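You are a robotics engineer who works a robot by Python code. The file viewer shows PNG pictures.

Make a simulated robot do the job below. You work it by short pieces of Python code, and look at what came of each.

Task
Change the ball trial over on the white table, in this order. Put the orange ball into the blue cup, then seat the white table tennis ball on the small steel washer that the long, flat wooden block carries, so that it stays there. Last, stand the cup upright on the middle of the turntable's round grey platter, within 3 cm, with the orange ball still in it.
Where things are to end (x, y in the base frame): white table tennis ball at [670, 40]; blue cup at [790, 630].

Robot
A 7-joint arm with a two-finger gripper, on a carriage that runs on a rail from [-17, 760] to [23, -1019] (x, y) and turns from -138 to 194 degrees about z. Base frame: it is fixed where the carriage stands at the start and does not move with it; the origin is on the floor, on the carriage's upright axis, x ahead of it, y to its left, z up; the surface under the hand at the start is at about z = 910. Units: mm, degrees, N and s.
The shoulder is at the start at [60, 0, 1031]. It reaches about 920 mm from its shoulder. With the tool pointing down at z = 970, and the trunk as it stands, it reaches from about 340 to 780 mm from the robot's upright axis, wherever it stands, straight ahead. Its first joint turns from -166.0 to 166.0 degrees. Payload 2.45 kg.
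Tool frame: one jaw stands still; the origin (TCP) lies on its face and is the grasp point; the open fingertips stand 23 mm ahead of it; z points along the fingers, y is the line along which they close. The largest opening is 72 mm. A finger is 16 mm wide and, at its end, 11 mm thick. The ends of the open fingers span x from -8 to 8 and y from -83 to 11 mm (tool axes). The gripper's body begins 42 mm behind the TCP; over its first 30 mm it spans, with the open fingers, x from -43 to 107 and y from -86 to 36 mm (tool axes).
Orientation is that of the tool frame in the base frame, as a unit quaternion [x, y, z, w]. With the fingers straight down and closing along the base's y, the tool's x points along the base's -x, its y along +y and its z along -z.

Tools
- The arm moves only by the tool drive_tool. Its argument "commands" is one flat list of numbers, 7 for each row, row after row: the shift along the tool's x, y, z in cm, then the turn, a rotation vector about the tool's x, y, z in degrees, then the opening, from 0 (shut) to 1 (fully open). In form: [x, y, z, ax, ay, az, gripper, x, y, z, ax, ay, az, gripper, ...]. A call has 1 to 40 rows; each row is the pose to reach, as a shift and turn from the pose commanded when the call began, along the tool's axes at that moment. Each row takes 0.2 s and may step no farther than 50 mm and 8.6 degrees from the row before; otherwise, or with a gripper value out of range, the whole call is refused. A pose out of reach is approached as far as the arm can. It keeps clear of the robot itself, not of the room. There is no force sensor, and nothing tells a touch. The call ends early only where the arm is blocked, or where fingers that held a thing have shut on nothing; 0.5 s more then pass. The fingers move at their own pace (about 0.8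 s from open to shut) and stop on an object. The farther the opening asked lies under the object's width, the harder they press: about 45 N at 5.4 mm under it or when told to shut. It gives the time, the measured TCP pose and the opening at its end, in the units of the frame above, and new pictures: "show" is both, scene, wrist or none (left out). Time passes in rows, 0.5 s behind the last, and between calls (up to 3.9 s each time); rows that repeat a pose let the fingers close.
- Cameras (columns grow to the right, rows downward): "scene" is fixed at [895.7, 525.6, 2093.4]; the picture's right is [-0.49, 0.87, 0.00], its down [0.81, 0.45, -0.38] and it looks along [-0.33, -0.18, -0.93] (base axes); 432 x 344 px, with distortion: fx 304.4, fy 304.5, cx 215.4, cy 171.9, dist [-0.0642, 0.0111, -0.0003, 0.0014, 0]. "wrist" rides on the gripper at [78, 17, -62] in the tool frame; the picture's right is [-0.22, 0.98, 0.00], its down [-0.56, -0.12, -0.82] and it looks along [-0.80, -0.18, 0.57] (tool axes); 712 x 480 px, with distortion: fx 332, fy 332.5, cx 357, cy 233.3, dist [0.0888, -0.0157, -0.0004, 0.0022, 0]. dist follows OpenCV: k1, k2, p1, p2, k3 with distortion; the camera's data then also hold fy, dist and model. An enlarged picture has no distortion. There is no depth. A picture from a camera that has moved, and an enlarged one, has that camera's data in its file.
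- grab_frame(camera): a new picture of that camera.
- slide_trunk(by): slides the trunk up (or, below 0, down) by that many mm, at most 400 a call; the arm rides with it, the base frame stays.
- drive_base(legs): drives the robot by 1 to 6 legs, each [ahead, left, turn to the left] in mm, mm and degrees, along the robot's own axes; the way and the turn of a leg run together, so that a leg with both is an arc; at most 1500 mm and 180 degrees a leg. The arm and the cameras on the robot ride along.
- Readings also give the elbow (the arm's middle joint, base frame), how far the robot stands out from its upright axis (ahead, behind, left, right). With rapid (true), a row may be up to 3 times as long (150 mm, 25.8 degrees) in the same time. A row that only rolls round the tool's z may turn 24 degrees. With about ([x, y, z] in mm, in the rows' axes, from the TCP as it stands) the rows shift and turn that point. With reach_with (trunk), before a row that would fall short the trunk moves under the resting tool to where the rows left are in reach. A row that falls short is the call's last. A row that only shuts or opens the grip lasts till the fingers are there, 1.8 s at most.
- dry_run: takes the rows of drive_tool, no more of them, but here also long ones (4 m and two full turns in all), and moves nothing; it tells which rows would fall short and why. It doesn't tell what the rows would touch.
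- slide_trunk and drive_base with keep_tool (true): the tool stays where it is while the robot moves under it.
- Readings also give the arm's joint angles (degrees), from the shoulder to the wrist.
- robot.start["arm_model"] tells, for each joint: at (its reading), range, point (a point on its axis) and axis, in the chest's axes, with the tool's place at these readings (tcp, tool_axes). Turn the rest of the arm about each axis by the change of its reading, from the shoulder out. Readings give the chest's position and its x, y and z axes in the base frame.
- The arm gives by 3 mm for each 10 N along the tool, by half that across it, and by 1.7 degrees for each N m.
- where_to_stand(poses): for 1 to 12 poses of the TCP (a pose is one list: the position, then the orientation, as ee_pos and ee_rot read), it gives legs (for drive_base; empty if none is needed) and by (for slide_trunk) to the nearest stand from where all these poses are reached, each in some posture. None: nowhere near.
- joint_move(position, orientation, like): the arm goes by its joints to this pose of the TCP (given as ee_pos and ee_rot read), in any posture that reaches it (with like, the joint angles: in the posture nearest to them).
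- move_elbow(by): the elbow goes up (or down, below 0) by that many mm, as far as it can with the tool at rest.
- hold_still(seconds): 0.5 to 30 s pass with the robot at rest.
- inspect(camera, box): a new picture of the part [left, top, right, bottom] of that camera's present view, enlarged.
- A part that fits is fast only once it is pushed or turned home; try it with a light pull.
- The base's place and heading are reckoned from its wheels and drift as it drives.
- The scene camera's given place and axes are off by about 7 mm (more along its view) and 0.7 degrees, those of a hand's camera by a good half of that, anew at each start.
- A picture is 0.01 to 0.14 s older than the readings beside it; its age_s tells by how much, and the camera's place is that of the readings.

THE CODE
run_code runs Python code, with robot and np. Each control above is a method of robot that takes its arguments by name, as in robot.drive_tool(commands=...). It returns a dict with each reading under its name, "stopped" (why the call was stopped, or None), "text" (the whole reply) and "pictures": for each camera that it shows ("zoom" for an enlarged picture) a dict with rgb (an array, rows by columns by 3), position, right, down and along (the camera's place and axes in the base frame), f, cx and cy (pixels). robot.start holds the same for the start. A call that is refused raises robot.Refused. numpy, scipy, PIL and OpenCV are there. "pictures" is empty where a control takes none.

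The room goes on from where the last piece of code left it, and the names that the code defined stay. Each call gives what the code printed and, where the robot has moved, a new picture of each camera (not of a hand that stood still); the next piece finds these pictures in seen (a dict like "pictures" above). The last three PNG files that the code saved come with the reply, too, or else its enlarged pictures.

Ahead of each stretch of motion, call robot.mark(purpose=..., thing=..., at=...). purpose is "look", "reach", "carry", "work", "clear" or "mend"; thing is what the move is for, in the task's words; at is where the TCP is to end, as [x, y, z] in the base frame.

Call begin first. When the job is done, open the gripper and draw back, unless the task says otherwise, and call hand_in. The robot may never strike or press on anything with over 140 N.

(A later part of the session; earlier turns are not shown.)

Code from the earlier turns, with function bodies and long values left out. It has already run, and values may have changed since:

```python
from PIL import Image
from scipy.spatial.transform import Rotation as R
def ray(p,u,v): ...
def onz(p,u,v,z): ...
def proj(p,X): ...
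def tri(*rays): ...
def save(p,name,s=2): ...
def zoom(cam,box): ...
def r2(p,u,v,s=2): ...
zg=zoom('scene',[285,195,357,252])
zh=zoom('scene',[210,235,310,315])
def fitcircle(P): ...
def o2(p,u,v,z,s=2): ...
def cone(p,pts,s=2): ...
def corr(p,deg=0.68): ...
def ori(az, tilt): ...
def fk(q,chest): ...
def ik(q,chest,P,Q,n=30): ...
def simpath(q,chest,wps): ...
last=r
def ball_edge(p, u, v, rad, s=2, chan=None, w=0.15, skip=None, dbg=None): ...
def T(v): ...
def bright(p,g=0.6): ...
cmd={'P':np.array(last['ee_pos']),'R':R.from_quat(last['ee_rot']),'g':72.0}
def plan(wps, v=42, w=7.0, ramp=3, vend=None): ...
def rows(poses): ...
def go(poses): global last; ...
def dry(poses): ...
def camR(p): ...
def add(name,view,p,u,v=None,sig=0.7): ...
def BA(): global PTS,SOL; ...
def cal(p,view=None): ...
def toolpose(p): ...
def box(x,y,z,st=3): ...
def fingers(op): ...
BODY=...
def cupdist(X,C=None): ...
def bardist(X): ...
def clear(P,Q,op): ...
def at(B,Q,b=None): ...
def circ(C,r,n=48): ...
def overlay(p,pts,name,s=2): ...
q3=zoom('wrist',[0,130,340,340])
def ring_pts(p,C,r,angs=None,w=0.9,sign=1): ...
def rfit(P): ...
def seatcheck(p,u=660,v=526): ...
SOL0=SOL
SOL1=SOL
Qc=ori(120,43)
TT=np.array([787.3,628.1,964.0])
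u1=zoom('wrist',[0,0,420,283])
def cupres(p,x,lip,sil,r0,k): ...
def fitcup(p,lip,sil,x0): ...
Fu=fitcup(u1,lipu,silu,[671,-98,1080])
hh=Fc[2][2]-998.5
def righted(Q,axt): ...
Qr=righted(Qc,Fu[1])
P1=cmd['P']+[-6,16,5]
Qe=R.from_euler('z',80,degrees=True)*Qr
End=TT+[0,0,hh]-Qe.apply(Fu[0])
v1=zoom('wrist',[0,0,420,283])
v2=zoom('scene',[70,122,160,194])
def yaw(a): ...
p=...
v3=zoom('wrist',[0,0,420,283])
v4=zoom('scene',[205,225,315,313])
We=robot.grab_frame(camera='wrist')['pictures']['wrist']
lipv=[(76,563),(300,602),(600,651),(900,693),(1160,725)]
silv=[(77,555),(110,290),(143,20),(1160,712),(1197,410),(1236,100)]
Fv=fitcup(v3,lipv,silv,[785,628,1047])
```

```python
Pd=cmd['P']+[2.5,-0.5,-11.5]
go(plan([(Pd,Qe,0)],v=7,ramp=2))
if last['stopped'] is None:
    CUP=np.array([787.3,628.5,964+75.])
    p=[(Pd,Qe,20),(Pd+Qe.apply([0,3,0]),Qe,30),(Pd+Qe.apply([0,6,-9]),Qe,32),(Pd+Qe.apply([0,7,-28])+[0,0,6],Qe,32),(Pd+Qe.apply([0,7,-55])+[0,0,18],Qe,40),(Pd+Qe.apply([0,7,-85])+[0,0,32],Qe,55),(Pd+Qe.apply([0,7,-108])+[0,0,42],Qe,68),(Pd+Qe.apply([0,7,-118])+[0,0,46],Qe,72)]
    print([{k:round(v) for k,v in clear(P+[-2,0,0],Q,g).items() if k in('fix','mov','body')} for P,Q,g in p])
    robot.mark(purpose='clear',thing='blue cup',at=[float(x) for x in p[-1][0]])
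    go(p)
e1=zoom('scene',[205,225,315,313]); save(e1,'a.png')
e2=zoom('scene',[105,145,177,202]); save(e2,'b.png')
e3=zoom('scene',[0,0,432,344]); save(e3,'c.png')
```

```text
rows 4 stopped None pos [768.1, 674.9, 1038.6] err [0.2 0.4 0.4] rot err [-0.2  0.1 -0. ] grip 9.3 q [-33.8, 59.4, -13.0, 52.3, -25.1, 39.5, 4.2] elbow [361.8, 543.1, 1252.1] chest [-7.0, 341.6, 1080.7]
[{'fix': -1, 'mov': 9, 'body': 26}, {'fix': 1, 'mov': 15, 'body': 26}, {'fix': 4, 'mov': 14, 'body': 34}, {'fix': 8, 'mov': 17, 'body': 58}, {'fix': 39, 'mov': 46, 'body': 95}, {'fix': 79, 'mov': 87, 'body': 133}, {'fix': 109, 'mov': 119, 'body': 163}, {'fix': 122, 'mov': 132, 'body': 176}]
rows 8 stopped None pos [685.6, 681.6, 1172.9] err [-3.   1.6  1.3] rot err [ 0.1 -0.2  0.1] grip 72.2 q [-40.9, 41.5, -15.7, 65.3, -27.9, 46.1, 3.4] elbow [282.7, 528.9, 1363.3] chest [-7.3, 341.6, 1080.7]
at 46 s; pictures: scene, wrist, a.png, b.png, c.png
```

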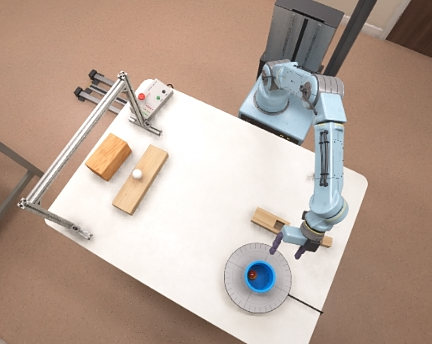

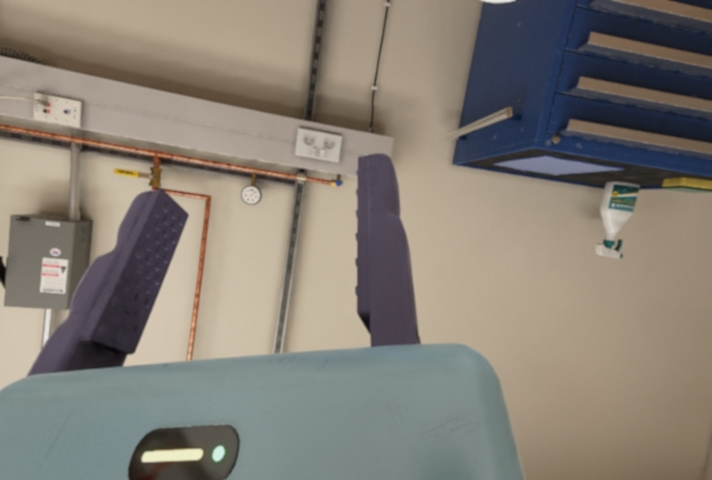

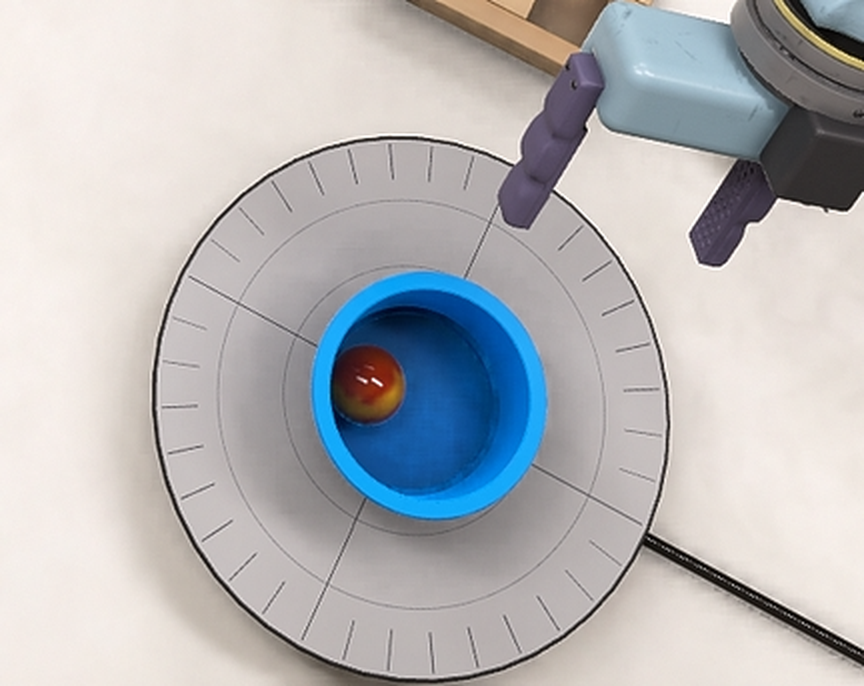

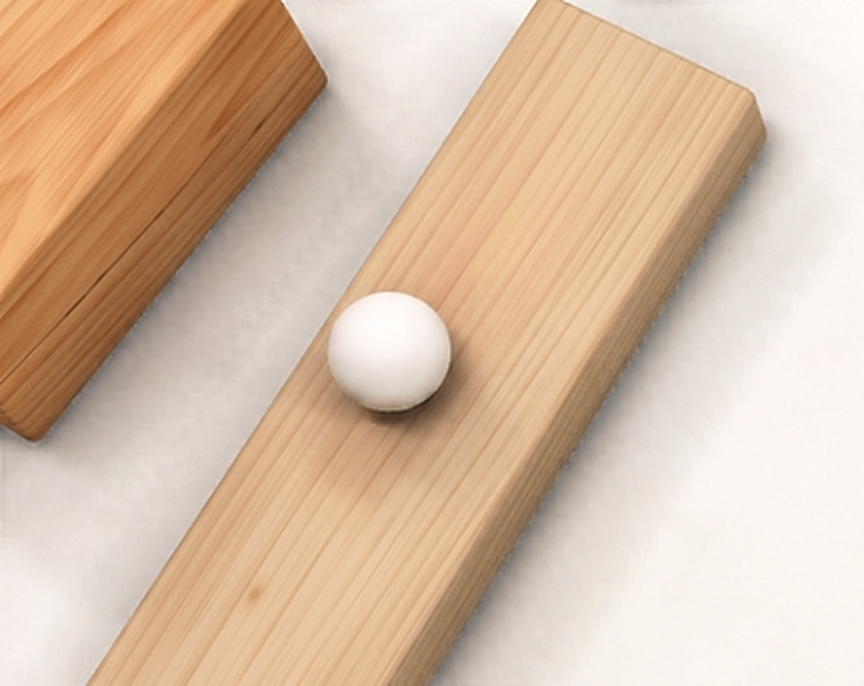

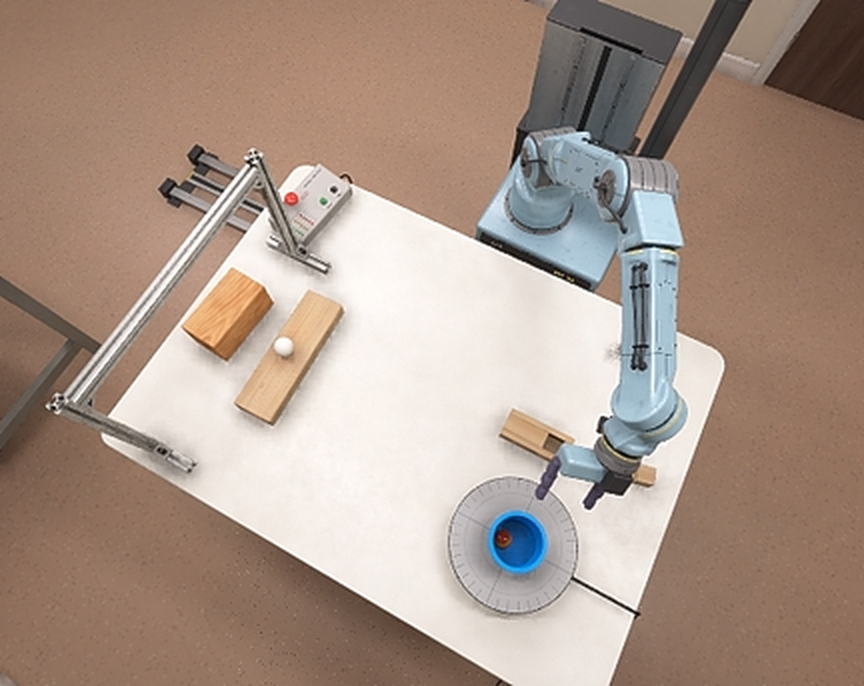

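```python
SOL=SOL1
print('cup',fitcircle([o2(cal(e1,'s'),*q,1039) for q in [(312,390),(340,305),(420,271),(510,305),(546,395),(520,480),(435,520),(350,484)]]),'platter',TT)
print('white',o2(cal(e2,'s'),389,351,970.4))
cy=[o2(cal(zg,'s'),277,543,z) for z in (960,970,980,990)]; print(cy,[proj(cal(q3,'w5'),c)*2 for c in cy], o2(cal(zg,'s'),225,570,910))
X=Pd+Qe.apply(BODY); c=cy[-1]
print('clearance',np.hypot(np.maximum(np.linalg.norm(X[:,:2]-c[:2],axis=1)-17,0),np.maximum(X[:,2]-c[2],0)).min())
```

```text
cup (array([788.8, 627. ,  51.2]), np.float64(0.8748266984390156)) platter [787.3 628.1 964. ]
white [674.3  38.5 970.4]
[array([582.6, 735.9, 960. ]), array([585.4, 734. , 970. ]), array([588.2, 732.1, 980. ]), array([591. , 730.2, 990. ])] [array([765.7, 526.7]), array([749.7, 590.7]), array([733.6, 655.5]), array([717.3, 721. ])] [585.  733.9 910. ]
clearance 73.69018108015472
at 46 s; pictures: none, as the robot has not moved
```

Request:
hand_in()

```text
Handed in.
```

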